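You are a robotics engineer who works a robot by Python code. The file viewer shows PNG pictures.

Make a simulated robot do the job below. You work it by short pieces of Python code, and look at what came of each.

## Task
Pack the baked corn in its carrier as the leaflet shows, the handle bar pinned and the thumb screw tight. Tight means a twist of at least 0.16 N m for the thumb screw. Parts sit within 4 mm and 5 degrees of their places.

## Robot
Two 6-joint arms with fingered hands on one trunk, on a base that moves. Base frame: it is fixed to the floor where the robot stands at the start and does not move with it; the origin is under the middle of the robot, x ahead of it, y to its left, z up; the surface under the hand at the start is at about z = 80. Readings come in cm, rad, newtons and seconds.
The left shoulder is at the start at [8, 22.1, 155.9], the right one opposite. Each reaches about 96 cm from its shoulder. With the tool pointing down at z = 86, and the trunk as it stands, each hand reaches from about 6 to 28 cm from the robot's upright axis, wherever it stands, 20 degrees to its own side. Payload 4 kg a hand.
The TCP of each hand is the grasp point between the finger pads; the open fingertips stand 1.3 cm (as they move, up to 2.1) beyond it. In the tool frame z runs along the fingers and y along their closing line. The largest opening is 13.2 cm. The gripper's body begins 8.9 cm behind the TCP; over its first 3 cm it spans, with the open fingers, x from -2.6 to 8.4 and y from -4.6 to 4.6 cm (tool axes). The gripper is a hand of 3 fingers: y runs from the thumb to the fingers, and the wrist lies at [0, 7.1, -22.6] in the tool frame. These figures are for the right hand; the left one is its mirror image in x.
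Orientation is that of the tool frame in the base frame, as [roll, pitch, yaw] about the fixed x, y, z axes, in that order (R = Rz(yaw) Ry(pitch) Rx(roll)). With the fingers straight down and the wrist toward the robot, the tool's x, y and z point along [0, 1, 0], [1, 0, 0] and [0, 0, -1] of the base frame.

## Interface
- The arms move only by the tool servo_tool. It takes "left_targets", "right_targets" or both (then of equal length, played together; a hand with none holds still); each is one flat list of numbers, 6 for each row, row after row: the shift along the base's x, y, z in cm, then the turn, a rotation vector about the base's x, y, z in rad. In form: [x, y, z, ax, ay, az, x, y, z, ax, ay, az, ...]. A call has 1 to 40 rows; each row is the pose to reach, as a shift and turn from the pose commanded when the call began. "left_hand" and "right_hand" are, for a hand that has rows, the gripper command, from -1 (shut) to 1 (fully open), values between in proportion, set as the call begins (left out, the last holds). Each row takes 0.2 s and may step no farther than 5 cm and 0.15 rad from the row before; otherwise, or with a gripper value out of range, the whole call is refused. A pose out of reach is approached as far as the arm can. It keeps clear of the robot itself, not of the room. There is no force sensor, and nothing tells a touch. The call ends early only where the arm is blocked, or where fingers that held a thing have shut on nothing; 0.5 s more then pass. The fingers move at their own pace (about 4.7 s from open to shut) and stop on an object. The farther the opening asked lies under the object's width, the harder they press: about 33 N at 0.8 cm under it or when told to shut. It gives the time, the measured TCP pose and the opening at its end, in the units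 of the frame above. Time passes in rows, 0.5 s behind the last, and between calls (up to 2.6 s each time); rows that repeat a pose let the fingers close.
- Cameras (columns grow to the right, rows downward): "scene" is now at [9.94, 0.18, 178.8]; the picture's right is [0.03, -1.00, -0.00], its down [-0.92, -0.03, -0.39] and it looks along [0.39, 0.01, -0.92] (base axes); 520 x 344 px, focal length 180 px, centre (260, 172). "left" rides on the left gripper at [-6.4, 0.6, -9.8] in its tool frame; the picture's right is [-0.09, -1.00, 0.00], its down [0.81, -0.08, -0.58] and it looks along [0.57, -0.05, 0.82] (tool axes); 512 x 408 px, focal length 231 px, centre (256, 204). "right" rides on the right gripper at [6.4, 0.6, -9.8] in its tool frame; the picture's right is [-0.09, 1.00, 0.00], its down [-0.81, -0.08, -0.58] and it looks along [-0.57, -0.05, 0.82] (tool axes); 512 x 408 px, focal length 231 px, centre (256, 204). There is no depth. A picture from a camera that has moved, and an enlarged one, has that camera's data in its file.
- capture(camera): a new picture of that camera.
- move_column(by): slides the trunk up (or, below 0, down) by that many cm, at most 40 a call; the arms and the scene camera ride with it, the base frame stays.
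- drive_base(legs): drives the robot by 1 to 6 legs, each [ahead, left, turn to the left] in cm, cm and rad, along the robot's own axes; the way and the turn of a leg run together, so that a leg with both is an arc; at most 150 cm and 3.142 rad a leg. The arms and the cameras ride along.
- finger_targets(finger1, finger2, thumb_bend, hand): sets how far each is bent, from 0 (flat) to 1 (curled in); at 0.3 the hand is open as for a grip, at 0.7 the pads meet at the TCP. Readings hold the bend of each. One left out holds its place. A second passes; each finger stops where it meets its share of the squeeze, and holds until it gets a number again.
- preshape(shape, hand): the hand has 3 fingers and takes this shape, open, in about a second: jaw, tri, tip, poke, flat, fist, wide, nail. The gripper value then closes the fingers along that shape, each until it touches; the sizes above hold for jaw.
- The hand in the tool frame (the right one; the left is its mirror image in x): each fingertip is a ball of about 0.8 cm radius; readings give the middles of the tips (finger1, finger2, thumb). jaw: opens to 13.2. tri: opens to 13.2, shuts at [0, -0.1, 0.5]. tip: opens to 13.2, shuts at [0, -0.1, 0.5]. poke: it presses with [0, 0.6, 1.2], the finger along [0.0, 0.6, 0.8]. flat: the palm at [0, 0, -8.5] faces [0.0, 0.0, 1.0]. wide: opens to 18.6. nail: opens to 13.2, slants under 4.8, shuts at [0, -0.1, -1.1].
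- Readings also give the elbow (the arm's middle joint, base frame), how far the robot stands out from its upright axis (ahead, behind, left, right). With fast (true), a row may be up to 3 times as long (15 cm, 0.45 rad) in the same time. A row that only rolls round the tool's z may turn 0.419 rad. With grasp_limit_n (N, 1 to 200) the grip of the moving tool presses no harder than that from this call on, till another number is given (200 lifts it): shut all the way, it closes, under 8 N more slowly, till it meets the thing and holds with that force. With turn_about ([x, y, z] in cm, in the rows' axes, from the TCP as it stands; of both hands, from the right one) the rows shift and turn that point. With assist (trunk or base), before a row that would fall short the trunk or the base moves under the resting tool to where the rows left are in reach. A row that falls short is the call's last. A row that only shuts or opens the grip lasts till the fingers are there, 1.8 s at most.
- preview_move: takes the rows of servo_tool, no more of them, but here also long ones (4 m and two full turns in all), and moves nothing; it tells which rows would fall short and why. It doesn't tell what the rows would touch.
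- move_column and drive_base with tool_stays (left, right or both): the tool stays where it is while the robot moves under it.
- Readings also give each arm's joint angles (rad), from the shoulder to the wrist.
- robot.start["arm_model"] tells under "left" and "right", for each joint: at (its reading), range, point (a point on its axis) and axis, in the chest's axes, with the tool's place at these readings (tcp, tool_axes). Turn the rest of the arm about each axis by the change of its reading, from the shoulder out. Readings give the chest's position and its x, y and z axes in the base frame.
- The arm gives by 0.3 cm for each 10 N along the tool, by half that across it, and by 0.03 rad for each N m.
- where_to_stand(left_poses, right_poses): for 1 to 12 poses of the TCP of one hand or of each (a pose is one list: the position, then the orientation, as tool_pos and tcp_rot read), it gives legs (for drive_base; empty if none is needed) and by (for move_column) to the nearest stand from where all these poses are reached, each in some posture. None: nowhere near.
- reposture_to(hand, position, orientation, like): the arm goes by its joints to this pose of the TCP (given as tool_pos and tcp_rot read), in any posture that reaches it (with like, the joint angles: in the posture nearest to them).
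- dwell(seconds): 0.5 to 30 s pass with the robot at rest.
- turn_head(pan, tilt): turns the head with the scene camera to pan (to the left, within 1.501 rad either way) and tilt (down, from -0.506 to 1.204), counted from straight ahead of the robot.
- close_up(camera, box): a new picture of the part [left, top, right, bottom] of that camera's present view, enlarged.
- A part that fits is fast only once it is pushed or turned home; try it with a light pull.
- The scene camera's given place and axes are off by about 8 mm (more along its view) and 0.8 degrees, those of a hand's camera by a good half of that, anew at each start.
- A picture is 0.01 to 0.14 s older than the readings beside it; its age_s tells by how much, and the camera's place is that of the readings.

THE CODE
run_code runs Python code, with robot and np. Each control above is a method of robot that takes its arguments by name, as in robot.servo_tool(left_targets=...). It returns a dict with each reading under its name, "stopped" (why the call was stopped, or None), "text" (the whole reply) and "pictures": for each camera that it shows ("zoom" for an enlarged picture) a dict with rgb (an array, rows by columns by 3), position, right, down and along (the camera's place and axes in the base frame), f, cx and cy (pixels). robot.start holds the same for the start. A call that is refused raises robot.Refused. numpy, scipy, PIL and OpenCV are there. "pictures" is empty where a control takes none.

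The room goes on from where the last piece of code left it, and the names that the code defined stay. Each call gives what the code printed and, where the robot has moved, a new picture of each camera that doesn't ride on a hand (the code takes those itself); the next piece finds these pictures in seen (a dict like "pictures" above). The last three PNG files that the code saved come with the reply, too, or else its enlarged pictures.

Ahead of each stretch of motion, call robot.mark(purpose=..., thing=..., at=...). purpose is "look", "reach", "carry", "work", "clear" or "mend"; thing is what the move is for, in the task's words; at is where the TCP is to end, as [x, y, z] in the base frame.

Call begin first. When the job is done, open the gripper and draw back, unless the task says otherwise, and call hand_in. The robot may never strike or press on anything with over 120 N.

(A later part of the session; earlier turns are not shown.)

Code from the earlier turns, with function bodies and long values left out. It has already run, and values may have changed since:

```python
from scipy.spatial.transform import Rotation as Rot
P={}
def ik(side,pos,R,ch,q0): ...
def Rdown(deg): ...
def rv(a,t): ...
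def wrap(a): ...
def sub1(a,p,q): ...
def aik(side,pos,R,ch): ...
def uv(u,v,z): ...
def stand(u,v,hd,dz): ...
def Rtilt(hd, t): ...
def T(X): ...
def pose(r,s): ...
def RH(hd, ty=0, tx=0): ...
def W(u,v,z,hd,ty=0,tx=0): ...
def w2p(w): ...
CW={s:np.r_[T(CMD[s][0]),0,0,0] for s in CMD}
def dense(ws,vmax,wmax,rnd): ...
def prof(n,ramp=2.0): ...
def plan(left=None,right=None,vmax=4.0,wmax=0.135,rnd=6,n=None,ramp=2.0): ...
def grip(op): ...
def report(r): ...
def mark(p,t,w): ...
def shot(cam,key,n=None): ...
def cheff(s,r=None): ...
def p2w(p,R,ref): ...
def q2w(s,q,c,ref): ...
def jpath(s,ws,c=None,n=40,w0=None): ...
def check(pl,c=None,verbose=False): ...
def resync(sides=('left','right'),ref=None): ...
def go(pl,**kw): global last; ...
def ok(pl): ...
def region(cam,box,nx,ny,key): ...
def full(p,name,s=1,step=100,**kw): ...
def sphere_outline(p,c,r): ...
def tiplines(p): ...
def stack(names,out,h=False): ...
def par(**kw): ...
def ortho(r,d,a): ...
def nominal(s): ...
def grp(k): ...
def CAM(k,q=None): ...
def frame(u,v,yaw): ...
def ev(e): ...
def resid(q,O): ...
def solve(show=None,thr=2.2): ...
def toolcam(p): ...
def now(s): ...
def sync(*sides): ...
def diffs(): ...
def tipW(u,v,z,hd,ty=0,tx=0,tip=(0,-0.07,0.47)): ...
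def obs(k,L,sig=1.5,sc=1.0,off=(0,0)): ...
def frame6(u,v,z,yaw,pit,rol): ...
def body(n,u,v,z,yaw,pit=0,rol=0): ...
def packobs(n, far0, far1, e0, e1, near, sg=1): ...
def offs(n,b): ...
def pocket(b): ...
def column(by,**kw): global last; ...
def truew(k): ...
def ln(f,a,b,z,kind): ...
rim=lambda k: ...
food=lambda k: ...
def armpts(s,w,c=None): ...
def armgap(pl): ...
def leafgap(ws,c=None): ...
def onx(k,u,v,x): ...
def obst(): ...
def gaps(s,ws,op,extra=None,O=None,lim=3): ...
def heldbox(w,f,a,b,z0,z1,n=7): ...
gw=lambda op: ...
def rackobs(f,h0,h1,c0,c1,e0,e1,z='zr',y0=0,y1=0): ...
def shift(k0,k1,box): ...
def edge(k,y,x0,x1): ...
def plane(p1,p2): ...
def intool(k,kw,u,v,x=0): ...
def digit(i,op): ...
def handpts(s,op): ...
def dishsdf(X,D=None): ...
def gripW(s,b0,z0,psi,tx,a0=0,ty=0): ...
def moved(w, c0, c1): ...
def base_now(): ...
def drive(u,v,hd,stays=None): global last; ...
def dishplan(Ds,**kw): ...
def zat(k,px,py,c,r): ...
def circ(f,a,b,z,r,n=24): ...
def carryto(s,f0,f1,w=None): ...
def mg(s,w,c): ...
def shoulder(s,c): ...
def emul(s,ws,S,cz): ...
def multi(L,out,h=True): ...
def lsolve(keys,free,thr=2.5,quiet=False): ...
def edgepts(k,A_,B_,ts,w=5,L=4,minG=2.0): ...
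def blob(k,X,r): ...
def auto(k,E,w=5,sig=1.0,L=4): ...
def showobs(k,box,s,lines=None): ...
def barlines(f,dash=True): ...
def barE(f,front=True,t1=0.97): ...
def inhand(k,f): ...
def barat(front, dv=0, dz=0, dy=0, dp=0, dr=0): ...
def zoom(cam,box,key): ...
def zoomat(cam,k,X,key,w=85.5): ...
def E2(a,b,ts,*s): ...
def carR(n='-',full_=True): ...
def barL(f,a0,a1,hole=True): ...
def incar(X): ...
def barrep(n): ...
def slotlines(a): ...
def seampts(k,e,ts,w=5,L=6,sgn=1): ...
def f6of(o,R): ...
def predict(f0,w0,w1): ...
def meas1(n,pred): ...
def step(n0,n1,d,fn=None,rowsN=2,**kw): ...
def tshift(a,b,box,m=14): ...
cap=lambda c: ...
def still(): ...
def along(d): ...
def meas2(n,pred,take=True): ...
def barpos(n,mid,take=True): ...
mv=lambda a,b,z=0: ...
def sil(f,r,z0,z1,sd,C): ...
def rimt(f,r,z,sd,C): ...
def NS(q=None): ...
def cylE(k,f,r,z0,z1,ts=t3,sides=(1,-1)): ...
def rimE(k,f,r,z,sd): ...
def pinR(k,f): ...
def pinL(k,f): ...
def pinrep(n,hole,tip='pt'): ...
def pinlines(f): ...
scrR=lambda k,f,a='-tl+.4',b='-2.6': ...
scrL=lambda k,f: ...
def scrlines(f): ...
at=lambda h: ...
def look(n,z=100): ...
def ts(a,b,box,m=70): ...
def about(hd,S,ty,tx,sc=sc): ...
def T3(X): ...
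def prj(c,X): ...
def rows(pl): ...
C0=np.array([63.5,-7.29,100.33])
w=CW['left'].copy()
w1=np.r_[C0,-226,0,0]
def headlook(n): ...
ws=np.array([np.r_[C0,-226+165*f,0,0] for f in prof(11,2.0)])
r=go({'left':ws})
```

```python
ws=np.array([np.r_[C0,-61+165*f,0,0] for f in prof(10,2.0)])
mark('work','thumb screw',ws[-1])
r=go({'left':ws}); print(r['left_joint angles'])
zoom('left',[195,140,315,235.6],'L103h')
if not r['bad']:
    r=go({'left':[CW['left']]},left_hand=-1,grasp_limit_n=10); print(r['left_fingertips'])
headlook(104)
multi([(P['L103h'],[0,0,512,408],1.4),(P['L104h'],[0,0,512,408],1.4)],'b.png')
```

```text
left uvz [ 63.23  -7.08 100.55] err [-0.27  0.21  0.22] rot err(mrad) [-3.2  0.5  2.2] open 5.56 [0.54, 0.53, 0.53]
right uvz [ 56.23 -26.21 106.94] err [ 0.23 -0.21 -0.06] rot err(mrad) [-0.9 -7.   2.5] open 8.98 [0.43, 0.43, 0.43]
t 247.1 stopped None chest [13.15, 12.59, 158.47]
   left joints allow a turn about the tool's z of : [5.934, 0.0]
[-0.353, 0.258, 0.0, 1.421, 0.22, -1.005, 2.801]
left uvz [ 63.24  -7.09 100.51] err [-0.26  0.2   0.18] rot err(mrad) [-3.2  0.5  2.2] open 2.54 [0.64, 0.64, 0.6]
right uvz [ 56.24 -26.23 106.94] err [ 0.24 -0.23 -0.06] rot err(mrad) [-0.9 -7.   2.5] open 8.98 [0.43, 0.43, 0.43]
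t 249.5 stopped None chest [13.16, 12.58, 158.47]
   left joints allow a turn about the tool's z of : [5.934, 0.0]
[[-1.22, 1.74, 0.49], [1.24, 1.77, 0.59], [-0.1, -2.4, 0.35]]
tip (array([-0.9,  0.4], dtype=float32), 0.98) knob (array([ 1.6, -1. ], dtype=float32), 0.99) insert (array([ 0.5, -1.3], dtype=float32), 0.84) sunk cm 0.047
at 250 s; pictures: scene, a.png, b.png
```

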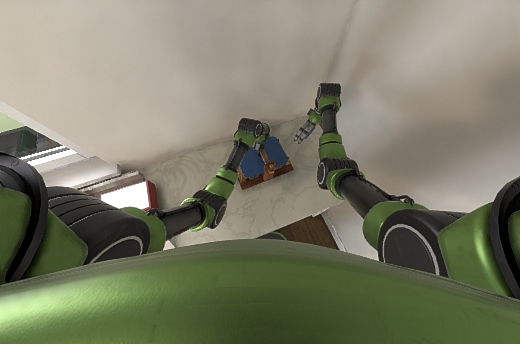

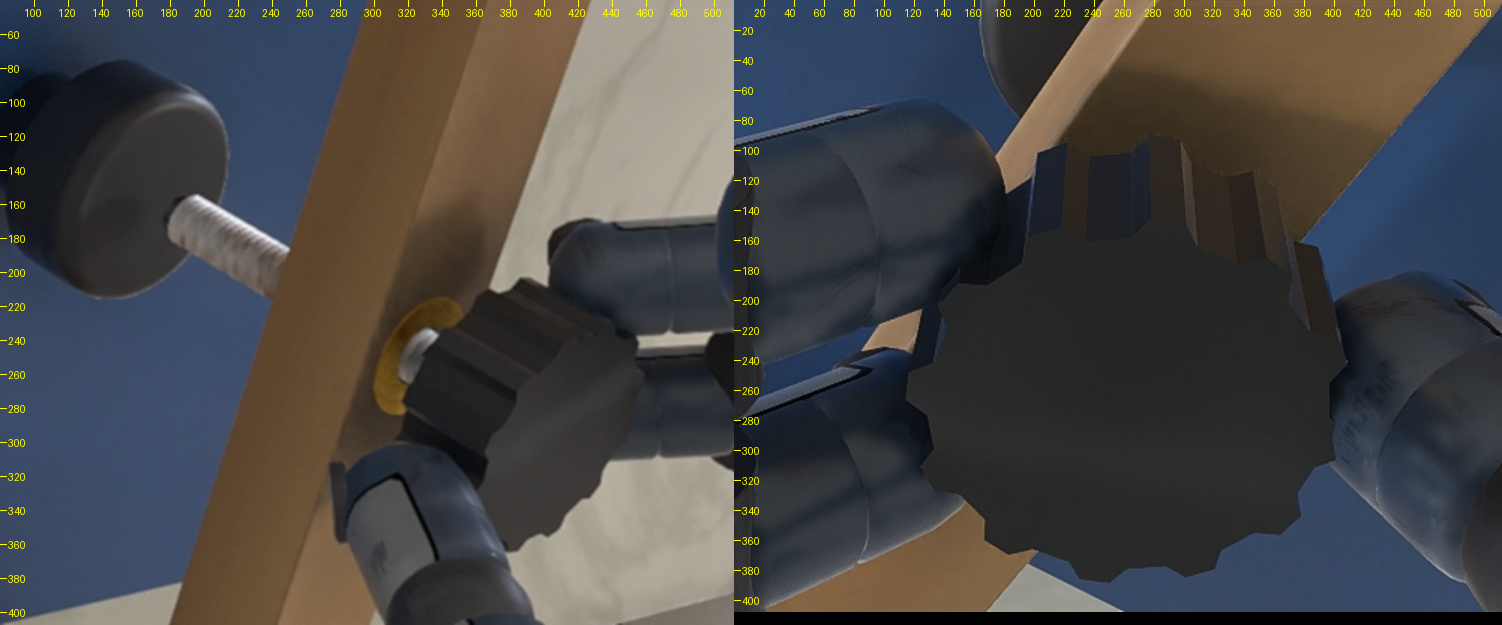

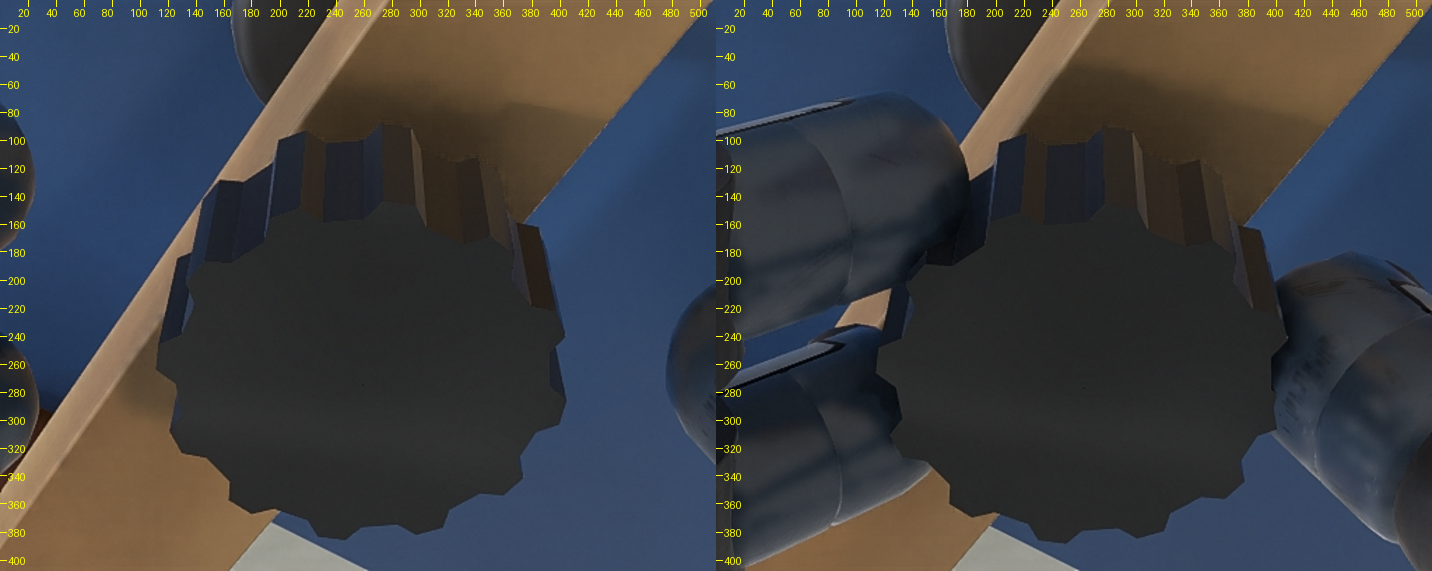

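```python
def stroke(h1,dz,n):
    w=CW['left'].copy(); ws=np.array([w+np.array([0,0,dz,h1-w[3],0,0])*f for f in prof(n,2.0)])
    pv=robot.preview_move(**rows({'left':ws}))
    assert 'fall short' not in pv['text'],pv['text']
    mark('work','thumb screw',ws[-1]); return go({'left':ws})
r=stroke(-226,-0.12,32); print(r['left_fingertips'])
headlook(105)
```

```text
left uvz [ 63.15  -7.22 100.33] err [-0.35  0.07  0.12] rot err(mrad) [-1.8 -8.9  8.6] open 2.6 [0.65, 0.64, 0.6]
right uvz [ 56.22 -26.23 106.94] err [ 0.22 -0.23 -0.06] rot err(mrad) [ 1.  -6.1  2.5] open 8.98 [0.43, 0.43, 0.43]
t 256.4 stopped None chest [13.11, 12.58, 158.47]
   left joints allow a turn about the tool's z of : [0.175, -5.76]
[[-1.22, 1.74, 0.49], [1.24, 1.77, 0.59], [0.04, -2.4, 0.28]]
tip (array([-5.1,  0.8], dtype=float32), 0.97) knob (array([ 1.1, -0.1], dtype=float32), 1.0) insert (array([-1.2,  1.7], dtype=float32), 0.96) sunk cm 0.159
at 256 s; pictures: scene, a.png
```

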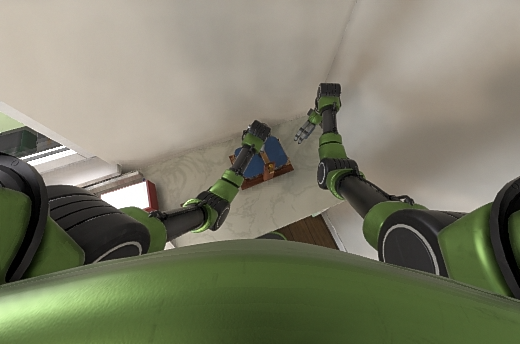

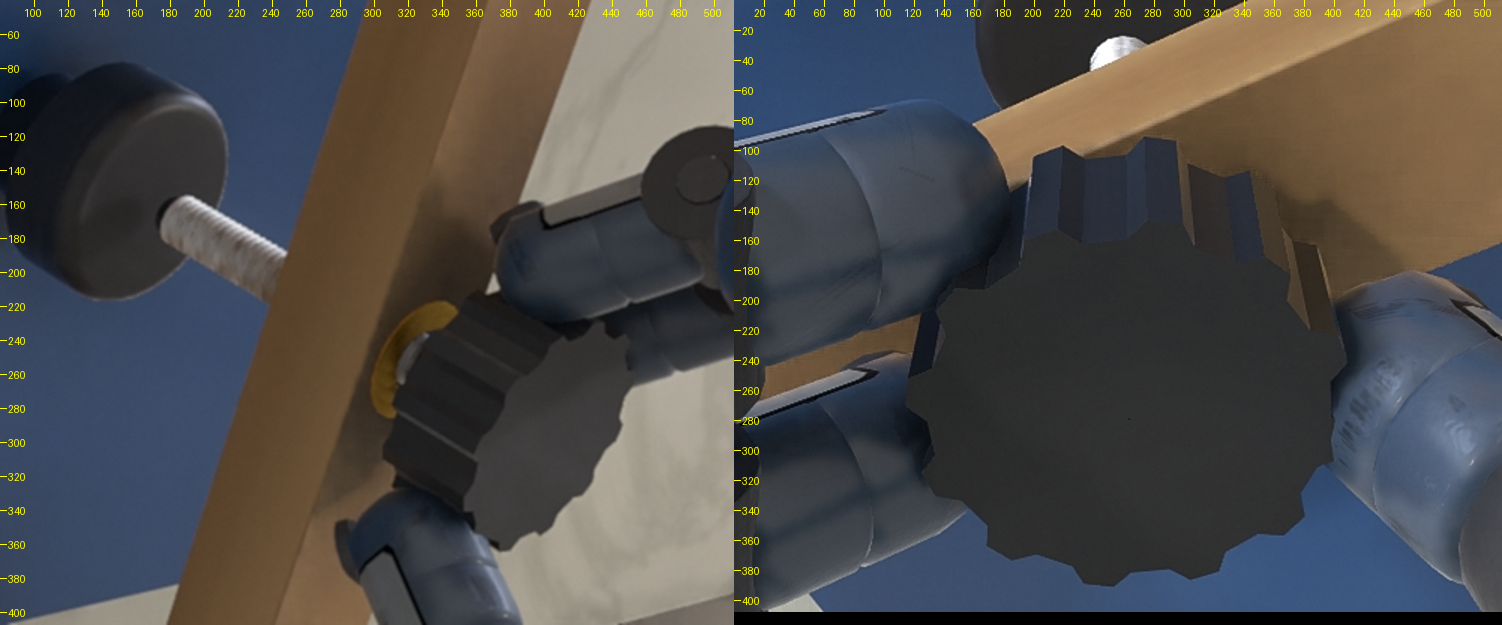

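```python
def back(h1=104,off=(0.03,-0.13),op=5.2,n=18):
    w=CW['left'].copy(); w1=np.r_[C0[0]+off[0],C0[1]+off[1],w[2],h1,0,0]
    fr=prof(n,2.0); ws=[w.copy()]
    for i,f in enumerate(fr):
        x=w.copy(); x[3]=w[3]+(h1-w[3])*f
        if i==len(fr)-1: x=w1
        ws.append(x)
    mark('work','thumb screw',w1); return go({'left':np.array(ws)},left_hand=grip(op))
def gstroke(h1=-226,dz=-0.11,n=39,lim=10,off=(0,0)):
    w=CW['left'].copy(); w1=np.r_[C0[0]+off[0],C0[1]+off[1],w[2]+dz,h1,0,0]
    ws=np.array([w]+[w+(w1-w)*f for f in prof(n,2.0)])
    pv=robot.preview_move(**rows({'left':ws}))
    assert 'fall short' not in pv['text'],pv['text']
    mark('work','thumb screw',ws[-1]); return go({'left':ws},left_hand=-1,grasp_limit_n=lim)
r=back()
zoom('left',[195,140,315,235.6],'L106h'); print(ts('L101h','L106h',[150,320,370,395],40))
assert not r['bad']
r=gstroke(n=31); print(r['left_fingertips'])
headlook(107)
multi([(P['L106h'],[0,0,512,408],1.4),(P['L107h'],[0,0,512,408],1.4)],'b.png')
```

```text
left uvz [ 63.37  -7.24 100.36] err [-0.16  0.18  0.15] rot err(mrad) [-3.4 -5.3  5.2] open 5.19 [0.54, 0.55, 0.54]
right uvz [ 56.25 -26.22 106.94] err [ 0.25 -0.22 -0.06] rot err(mrad) [-0.9 -7.   2.5] open 8.98 [0.43, 0.43, 0.43]
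t 261.7 stopped None chest [13.16, 12.58, 158.47]
   left joints allow a turn about the tool's z of : [5.934, 0.0]
(array([ 6.8, -2.4], dtype=float32), 0.71)
left uvz [ 63.29  -7.21 100.16] err [-0.21  0.08  0.06] rot err(mrad) [-3.  -7.   8.6] open 2.61 [0.63, 0.64, 0.61]
right uvz [ 56.23 -26.23 106.94] err [ 0.23 -0.23 -0.06] rot err(mrad) [ 1.  -6.1  2.5] open 8.98 [0.43, 0.43, 0.43]
t 269.9 stopped None chest [13.13, 12.57, 158.47]
   left joints allow a turn about the tool's z of : [0.175, -5.76]
[[-1.2, 1.89, 0.49], [1.21, 1.78, 0.58], [-0.01, -2.22, 0.35]]
tip (array([-6.2, -0.1], dtype=float32), 0.98) knob (array([ 1.3, -1.1], dtype=float32), 0.99) insert (array([1.9, 0.6], dtype=float32), 0.88) sunk cm 0.194
at 270 s; pictures: scene, a.png, b.png
```

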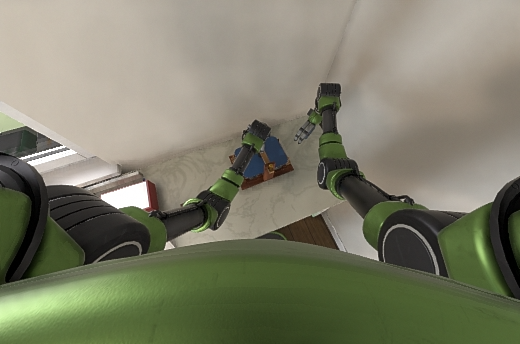

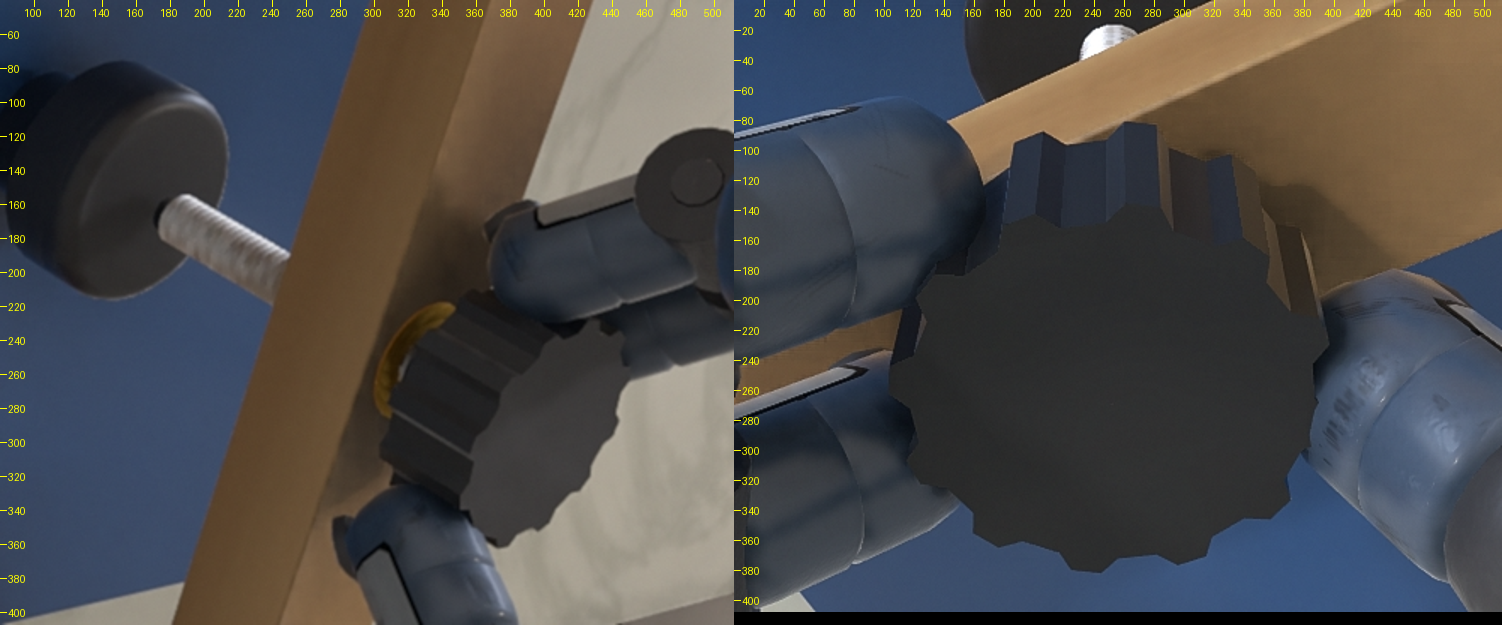

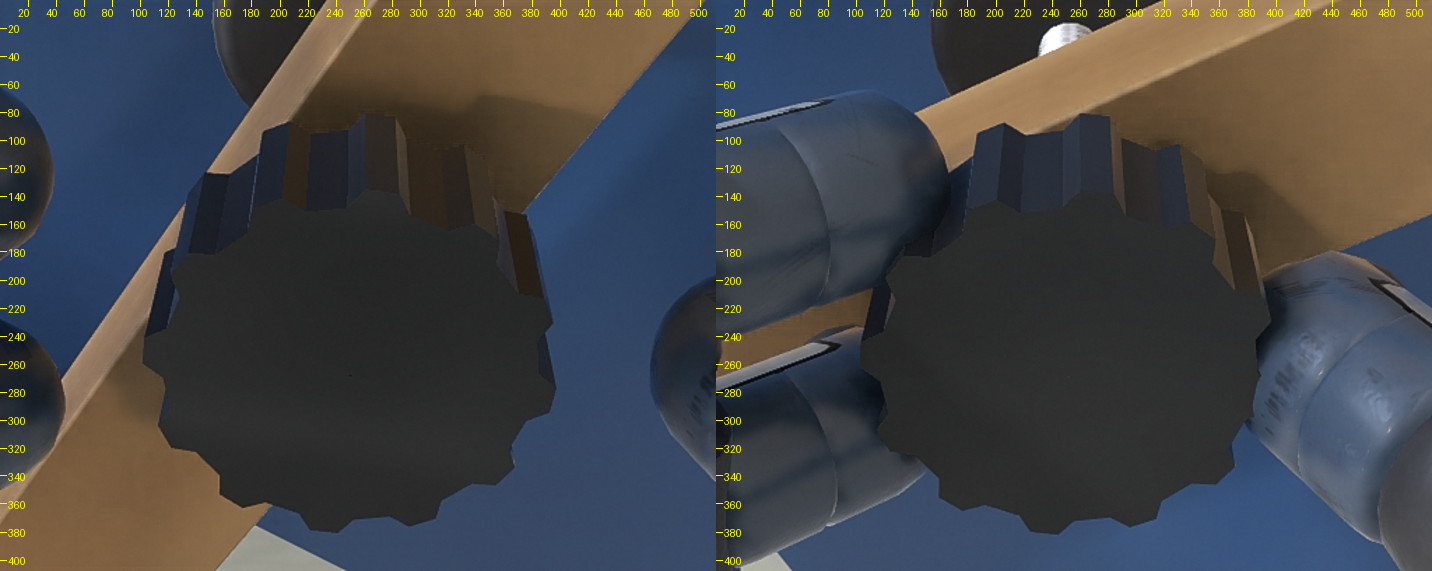

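```python
def back(h1=104,off=(0.03,-0.13),op=5.2,n=18,z=None):
    w=CW['left'].copy(); w1=np.r_[C0[0]+off[0],C0[1]+off[1],w[2] if z is None else z,h1,0,0]
    fr=prof(n,2.0); ws=[w.copy()]
    for i,f in enumerate(fr):
        x=w1.copy(); x[3]=w[3]+(h1-w[3])*f
        ws.append(x)
    pv=robot.preview_move(**rows({'left':ws}))
    assert 'fall short' not in pv['text'],pv['text']
    mark('work','thumb screw',w1); return go({'left':np.array(ws)},left_hand=grip(op))
C0[0]=63.44
r=back(off=(0.03,-0.16))
zoom('left',[195,140,315,235.6],'L108h'); print(ts('L101h','L108h',[150,320,370,395],40))
assert not r['bad']
r=gstroke(n=31); print(r['left_fingertips'])
headlook(109)
multi([(P['L108h'],[0,0,512,408],1.4),(P['L109h'],[0,0,512,408],1.4)],'b.png')
```

```text
left uvz [ 63.08  -7.51 100.29] err [-0.39 -0.06  0.19] rot err(mrad) [-6.4 -8.2  3.2] open 5.13 [0.54, 0.54, 0.54]
right uvz [ 56.24 -26.23 106.94] err [ 0.24 -0.23 -0.06] rot err(mrad) [ 1.  -6.1  2.5] open 8.98 [0.43, 0.43, 0.43]
t 275.2 stopped None chest [13.15, 12.58, 158.47]
   left joints allow a turn about the tool's z of : [5.934, 0.0]
(array([ 0.9, -8.7], dtype=float32), 0.73)
left uvz [ 63.24  -7.44 100.06] err [-0.2  -0.15  0.07] rot err(mrad) [ -4.2 -11.    8.6] open 2.54 [0.63, 0.64, 0.62]
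right uvz [ 56.21 -26.27 106.93] err [ 0.21 -0.27 -0.07] rot err(mrad) [ 1.  -6.1  2.5] open 8.98 [0.43, 0.43, 0.43]
t 283.3 stopped None chest [13.18, 12.54, 158.56]
   left joints allow a turn about the tool's z of : [0.175, -5.76]
[[-1.16, 1.94, 0.46], [1.18, 1.78, 0.58], [-0.01, -2.13, 0.45]]
tip (array([-10.2,  -1. ], dtype=float32), 0.97) knob (array([ 2. , -0.1], dtype=float32), 1.0) insert (array([7.7, 0.6], dtype=float32), 0.86) sunk cm 0.357
at 283 s; pictures: scene, a.png, b.png
```

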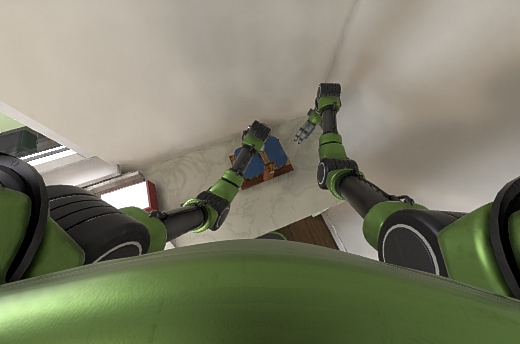

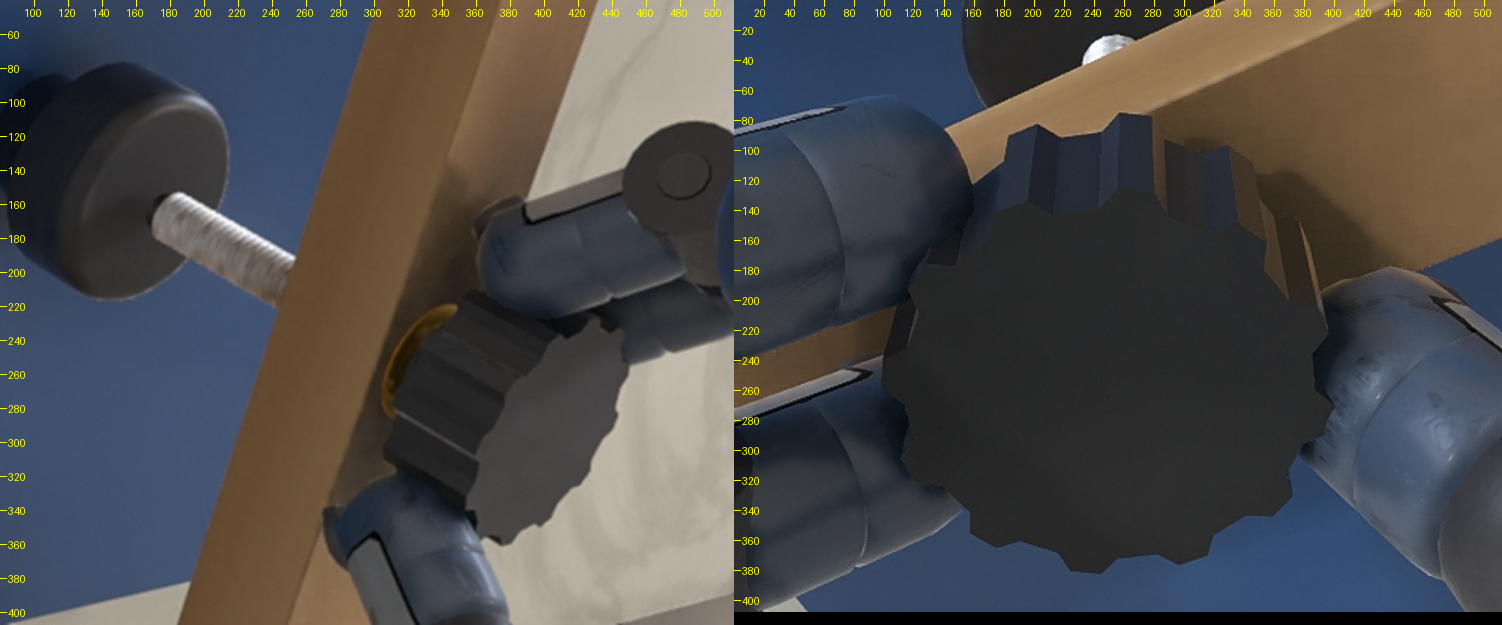

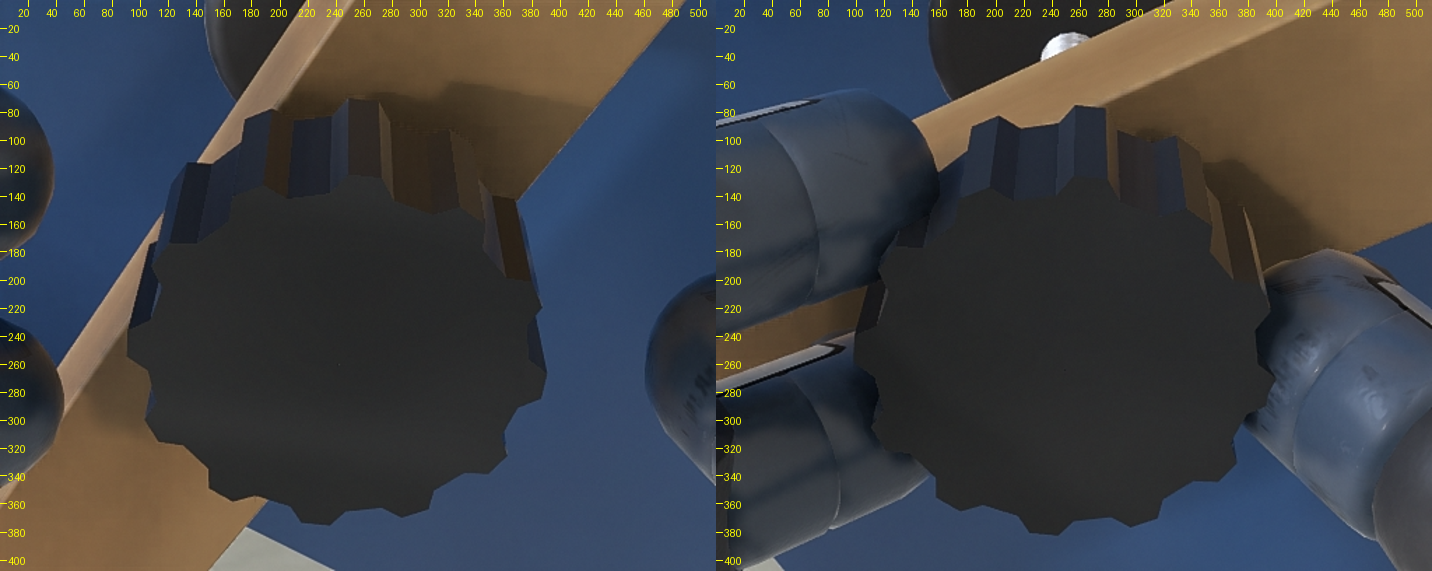

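```python
zoomat('right','R90',uv(51.5,-7.3,98.5),'R109n',85.5); zoomat('right','R90',uv(74.5,-7.3,98.5),'R109f',85.5)
multi([(P['R109n'],[0,0,512,408],1.45),(P['R109f'],[0,0,512,408],1.45)],'a.png')
multi([(P[k],[110,80,270,230],3.1) for k in ('R105y','R107y','R109y')],'b.png')
multi([(P[k],[240,180,470,390],2.15) for k in ('R105y','R107y','R109y')],'c.png')
print([k for k in P if k.startswith('R9')])
```

```text
['R9', 'R90', 'R90z', 'R91z', 'R92z', 'R93z', 'R94z', 'R95z', 'R96z', 'R97z', 'R98z', 'R99z']
at 283 s; pictures: a.png, b.png, c.png
```

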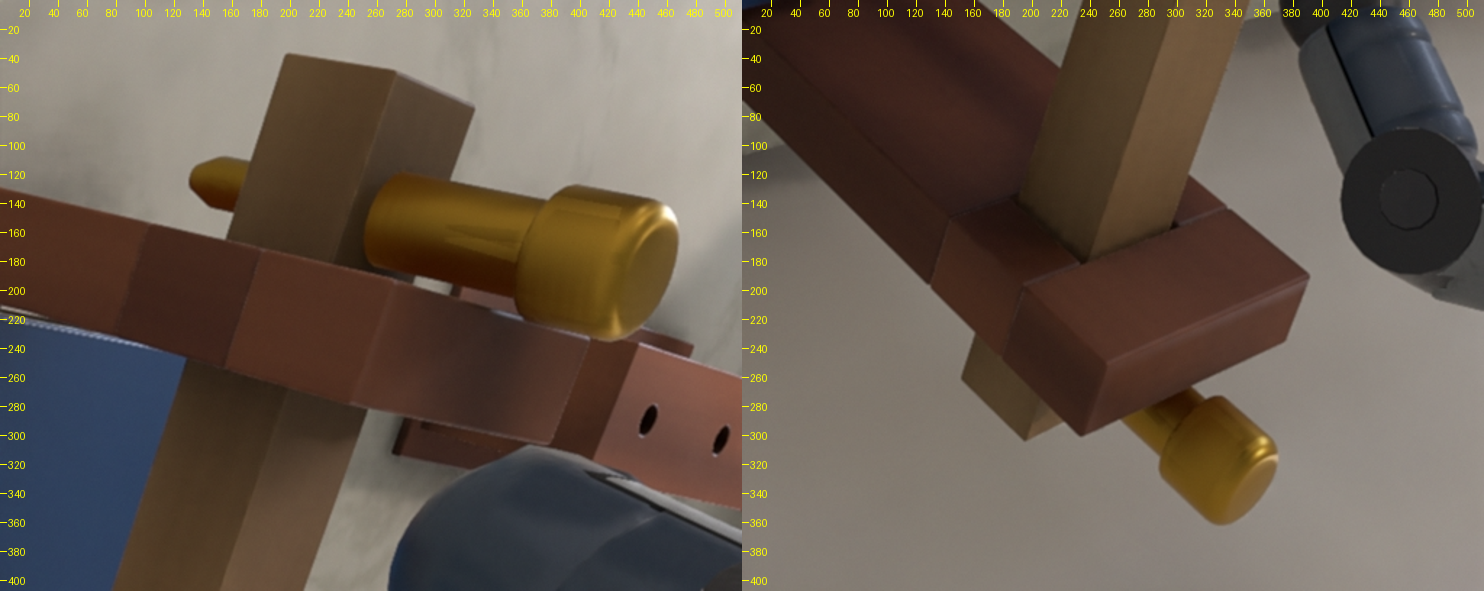

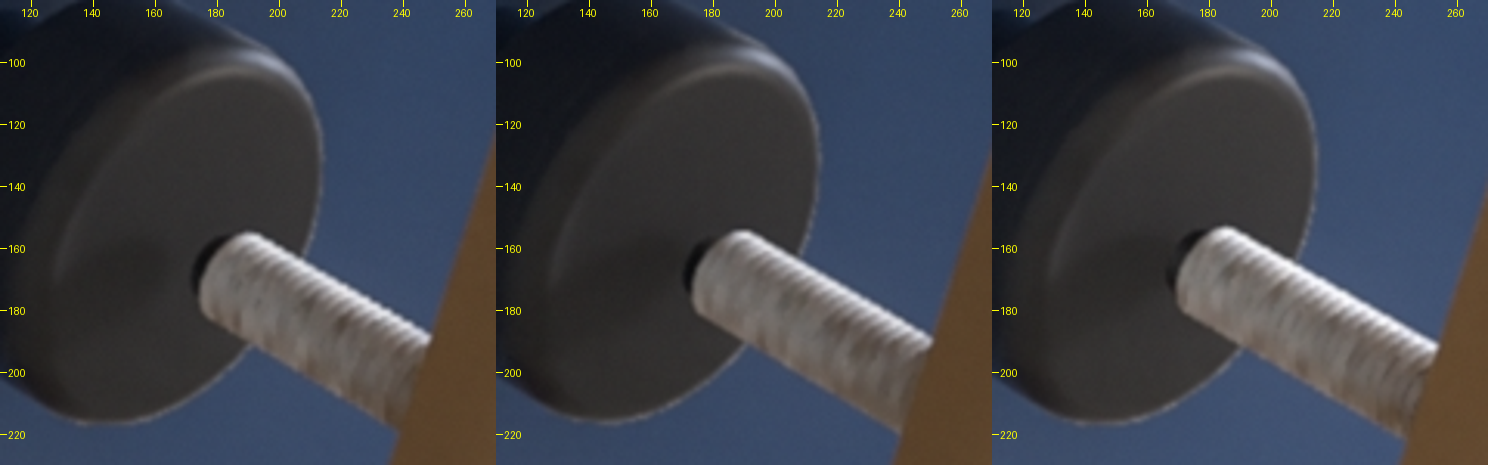

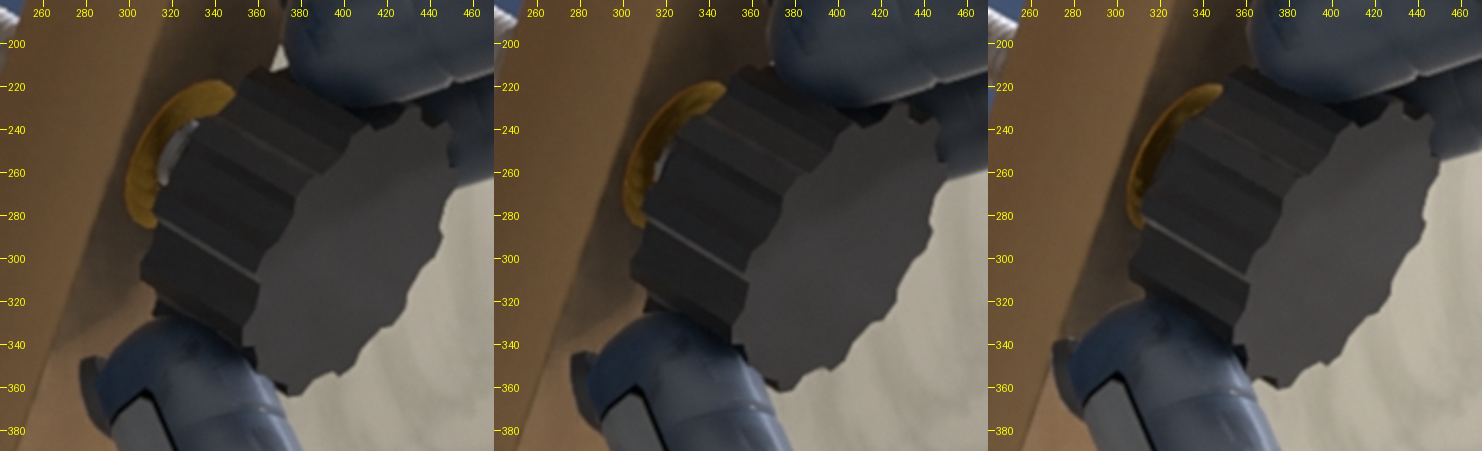

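```python
def hcentre(k,ref='L106h',c0=(250.5,268)):
    l,r_,b,t=[ts(ref,k,bx,30) for bx in ([95,215,135,325],[370,200,405,310],[150,330,370,390],[170,70,340,170])]
    print(l,r_,b,t)
    return np.array(c0)+[(l[0][0]+r_[0][0]+b[0][0]+t[0][0])/4,(b[0][1]+t[0][1]+l[0][1]+r_[0][1])/4]
print(hcentre('L103h'),hcentre('L108h'))
C0[0]=63.48
r=back(off=(0.03,-0.08),z=100.05)
headlook(110); c=hcentre('L110h'); print(c)
```

```text
(array([9.3, 4.7], dtype=float32), 0.96) (array([7.4, 8.2], dtype=float32), 0.95) (array([6.9, 4.1], dtype=float32), 0.88) (array([10.7,  5.6], dtype=float32), 0.91)
(array([-11.3,  -5.3], dtype=float32), 0.93) (array([-6.5, -9.4], dtype=float32), 0.95) (array([-8. , -4.7], dtype=float32), 0.91) (array([-10.9,  -8.7], dtype=float32), 0.9)
[259.07 273.65] [241.33 260.97]
left uvz [ 63.19  -7.25 100.18] err [-0.32  0.12  0.13] rot err(mrad) [-11.7  -0.8   4.3] open 5.12 [0.54, 0.54, 0.54]
right uvz [ 56.25 -26.22 106.94] err [ 0.25 -0.22 -0.06] rot err(mrad) [-0.9 -7.   2.5] open 8.98 [0.43, 0.43, 0.43]
t 288.6 stopped None chest [13.1, 12.65, 158.56]
   left joints allow a turn about the tool's z of : [5.934, 0.0]
tip (array([-10.2,  -1.7], dtype=float32), 0.97) knob (array([ 1.5, -0.9], dtype=float32), 0.99) insert (array([ 2.9, -4.5], dtype=float32), 0.77) sunk cm 0.341
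(array([ 4.3, -3.8], dtype=float32), 0.94) (array([  5. , -10.9], dtype=float32), 0.95) (array([ 7.6, -5.2], dtype=float32), 0.87) (array([ 0.4, -4.6], dtype=float32), 0.9)
[254.82 261.88]
at 289 s; pictures: scene, a.png
```

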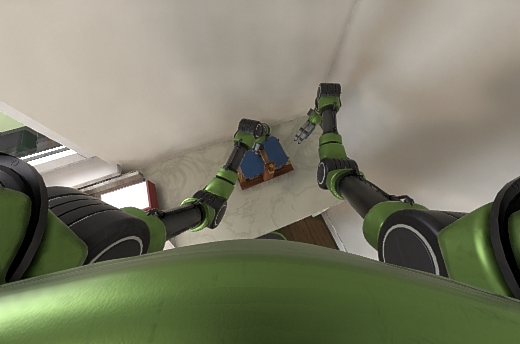

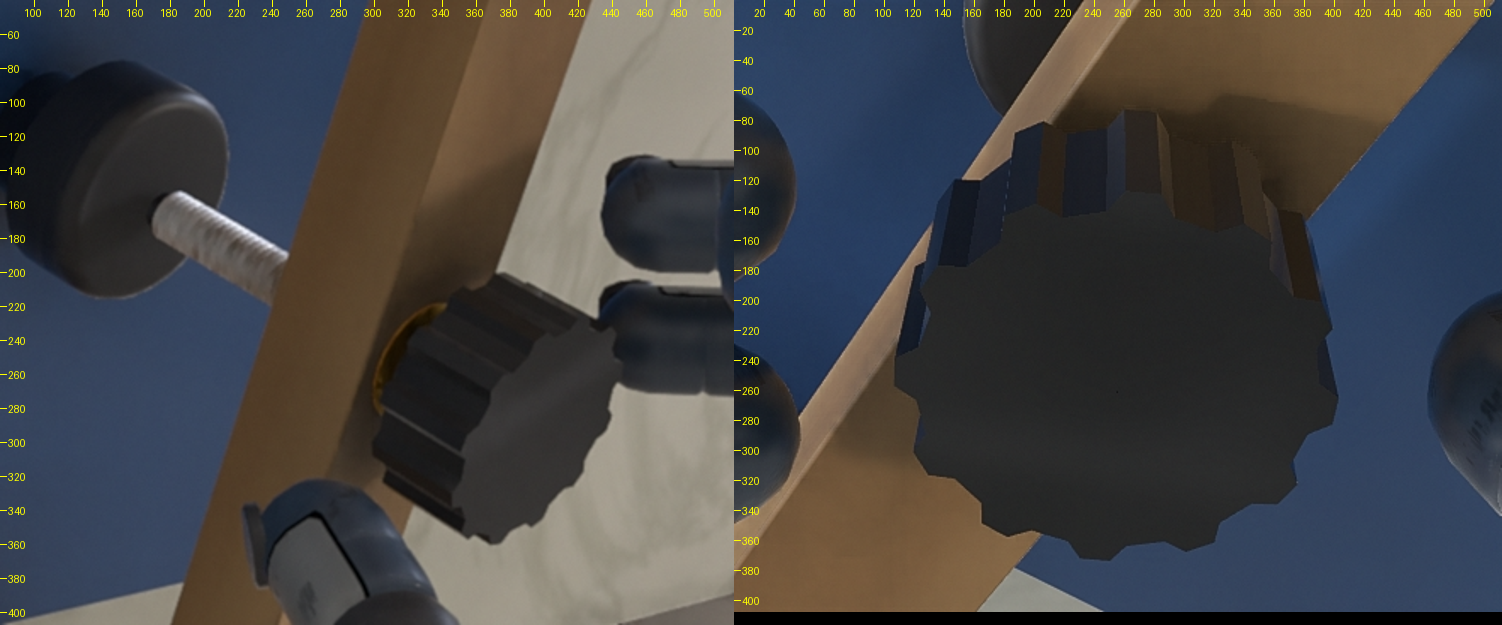

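```python
def hxy(c,dzrel=0.13):
    A=np.array([[-0.09*85,-85],[69,-0.08*85]])
    return np.linalg.solve(A,np.array(c)-[246.5,270+49*(dzrel-0.12)])+[0.02,0]
def gstroke(xy,h1=-226,dz=-0.115,n=31,lim=10,off=(0,0),hold=True):
    w=CW['left'].copy(); p,R=w2p(w); s_=np.r_[xy,0.5]; S=p+R@s_; D=uv(off[0],off[1],dz)
    for n_ in (n,):
        ws=np.array(([w] if hold else [])+[about(w[3]+(h1-w[3])*f,S+D*f,w[4],w[5],s_) for f in prof(n_,2.0)])
        pv=robot.preview_move(**rows({'left':ws}))
        assert 'fall short' not in pv['text'],pv['text']
        mark('work','thumb screw',ws[-1]); print('axis',T3(S))
        return go({'left':ws},left_hand=-1,grasp_limit_n=lim)
xy=hxy(c); print(xy)
try:
    r=gstroke(xy,off=(-0.08,0.05)); print(r['left_fingertips'])
    headlook(111)
except robot.Refused as e: print('refused',e)
```

```text
[-0.11 -0.09]
axis [63.65 -7.39 99.55]
left uvz [ 63.31  -7.34 100.08] err [-0.13  0.05  0.14] rot err(mrad) [-5.1 -4.6  4.7] open 2.5 [0.63, 0.64, 0.62]
right uvz [ 56.25 -26.24 106.94] err [ 0.25 -0.24 -0.06] rot err(mrad) [ 1.  -6.1  2.5] open 8.98 [0.43, 0.43, 0.43]
t 297.1 stopped None chest [13.11, 12.62, 158.56]
   left joints allow a turn about the tool's z of : [0.175, -5.76]
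[[-1.13, 2.08, 0.49], [1.21, 1.79, 0.38], [0.01, -2.19, 0.33]]
tip (array([-11.6,  -5.1], dtype=float32), 0.96) knob (array([ 2.2, -1.4], dtype=float32), 0.99) insert (array([-1., 10.]), 0.77) sunk cm 0.447
at 297 s; pictures: scene, a.png
```

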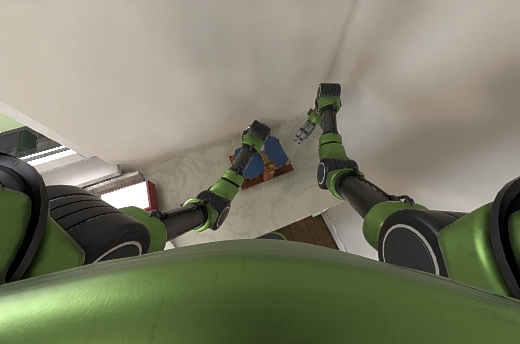

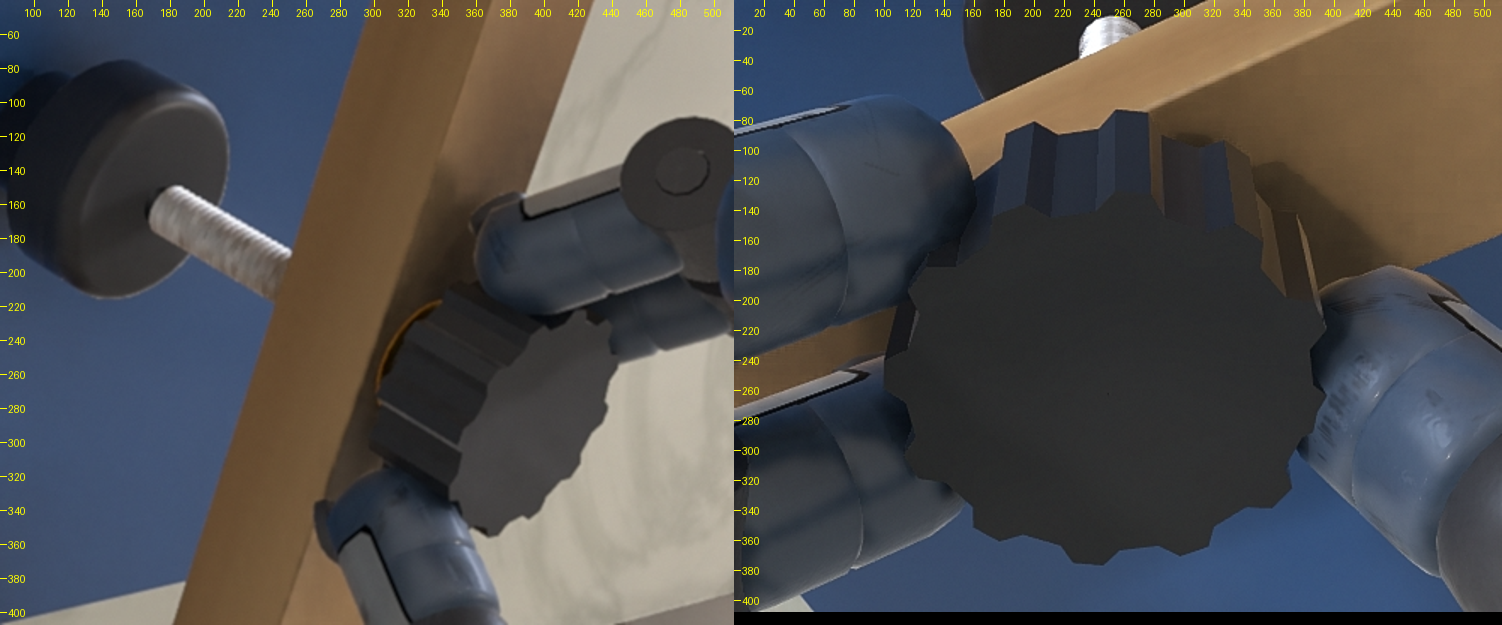

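```python
C0[:2]=63.52,-7.32
r=back(off=(0.04,-0.08),z=100.03)
headlook(112); c=hcentre('L112h'); xy=hxy(c,0.03); print(c,xy)
assert not r['bad'] and np.abs(xy).max()<0.3
w=CW['left']; p,R=w2p(w); S=T3(p+R@np.r_[xy,0.5]); print(S)
r=gstroke(xy,off=np.clip(np.array([63.57,-7.34])-S[:2],-0.1,0.1),dz=-0.1); print(r['left_fingertips'])
headlook(113)
multi([(P['L112h'],[0,0,512,408],1.4),(P['L113h'],[0,0,512,408],1.4)],'b.png')
multi([(P[k],[110,80,270,230],3.1) for k in ('R111y','R112y','R113y')],'c.png')
```

```text
left uvz [ 63.29  -7.36 100.14] err [-0.27  0.04  0.11] rot err(mrad) [-7.2 -0.6  5.3] open 5.11 [0.54, 0.54, 0.54]
right uvz [ 56.24 -26.23 106.94] err [ 0.24 -0.23 -0.06] rot err(mrad) [-0.9 -7.   2.5] open 8.98 [0.43, 0.43, 0.43]
t 302.3 stopped None chest [13.09, 12.65, 158.56]
   left joints allow a turn about the tool's z of : [5.934, 0.0]
tip (array([-12.3,  -4.8], dtype=float32), 0.97) knob (array([ 1.4, -1.3], dtype=float32), 0.99) insert (array([-1.8, 10. ]), 0.76) sunk cm 0.441
(array([-10.2,  -4.3], dtype=float32), 0.91) (array([-11.8, -11.8], dtype=float32), 0.94) (array([-6.7, -6.1], dtype=float32), 0.87) (array([-5.1, -5.9], dtype=float32), 0.81)
[242.05 260.98] [-0.04  0.06]
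[63.57 -7.33 99.53]
axis [63.57 -7.33 99.53]
left uvz [ 62.94  -7.95 100.2 ] err [-0.66 -0.55  0.27] rot err(mrad) [-6.6 -1.4 12.7] open 2.32 [0.6, 0.66, 0.63]
right uvz [ 56.06 -26.18 106.94] err [ 0.06 -0.18 -0.06] rot err(mrad) [ 1.8 -8.   3.5] open 8.98 [0.43, 0.43, 0.43]
t 310.6 stopped None chest [12.94, 12.36, 158.52]
   left joints allow a turn about the tool's z of : [0.175, -5.76]
[[-1.21, 2.38, 0.6], [1.24, 1.55, 0.49], [0.06, -1.92, 0.23]]
tip (array([-14.2,  -7.6], dtype=float32), 0.96) knob (array([2.5, 4.3], dtype=float32), 0.99) insert (array([10. , -2.1]), 0.8) sunk cm 0.663
at 311 s; pictures: scene, a.png, b.png, c.png
```

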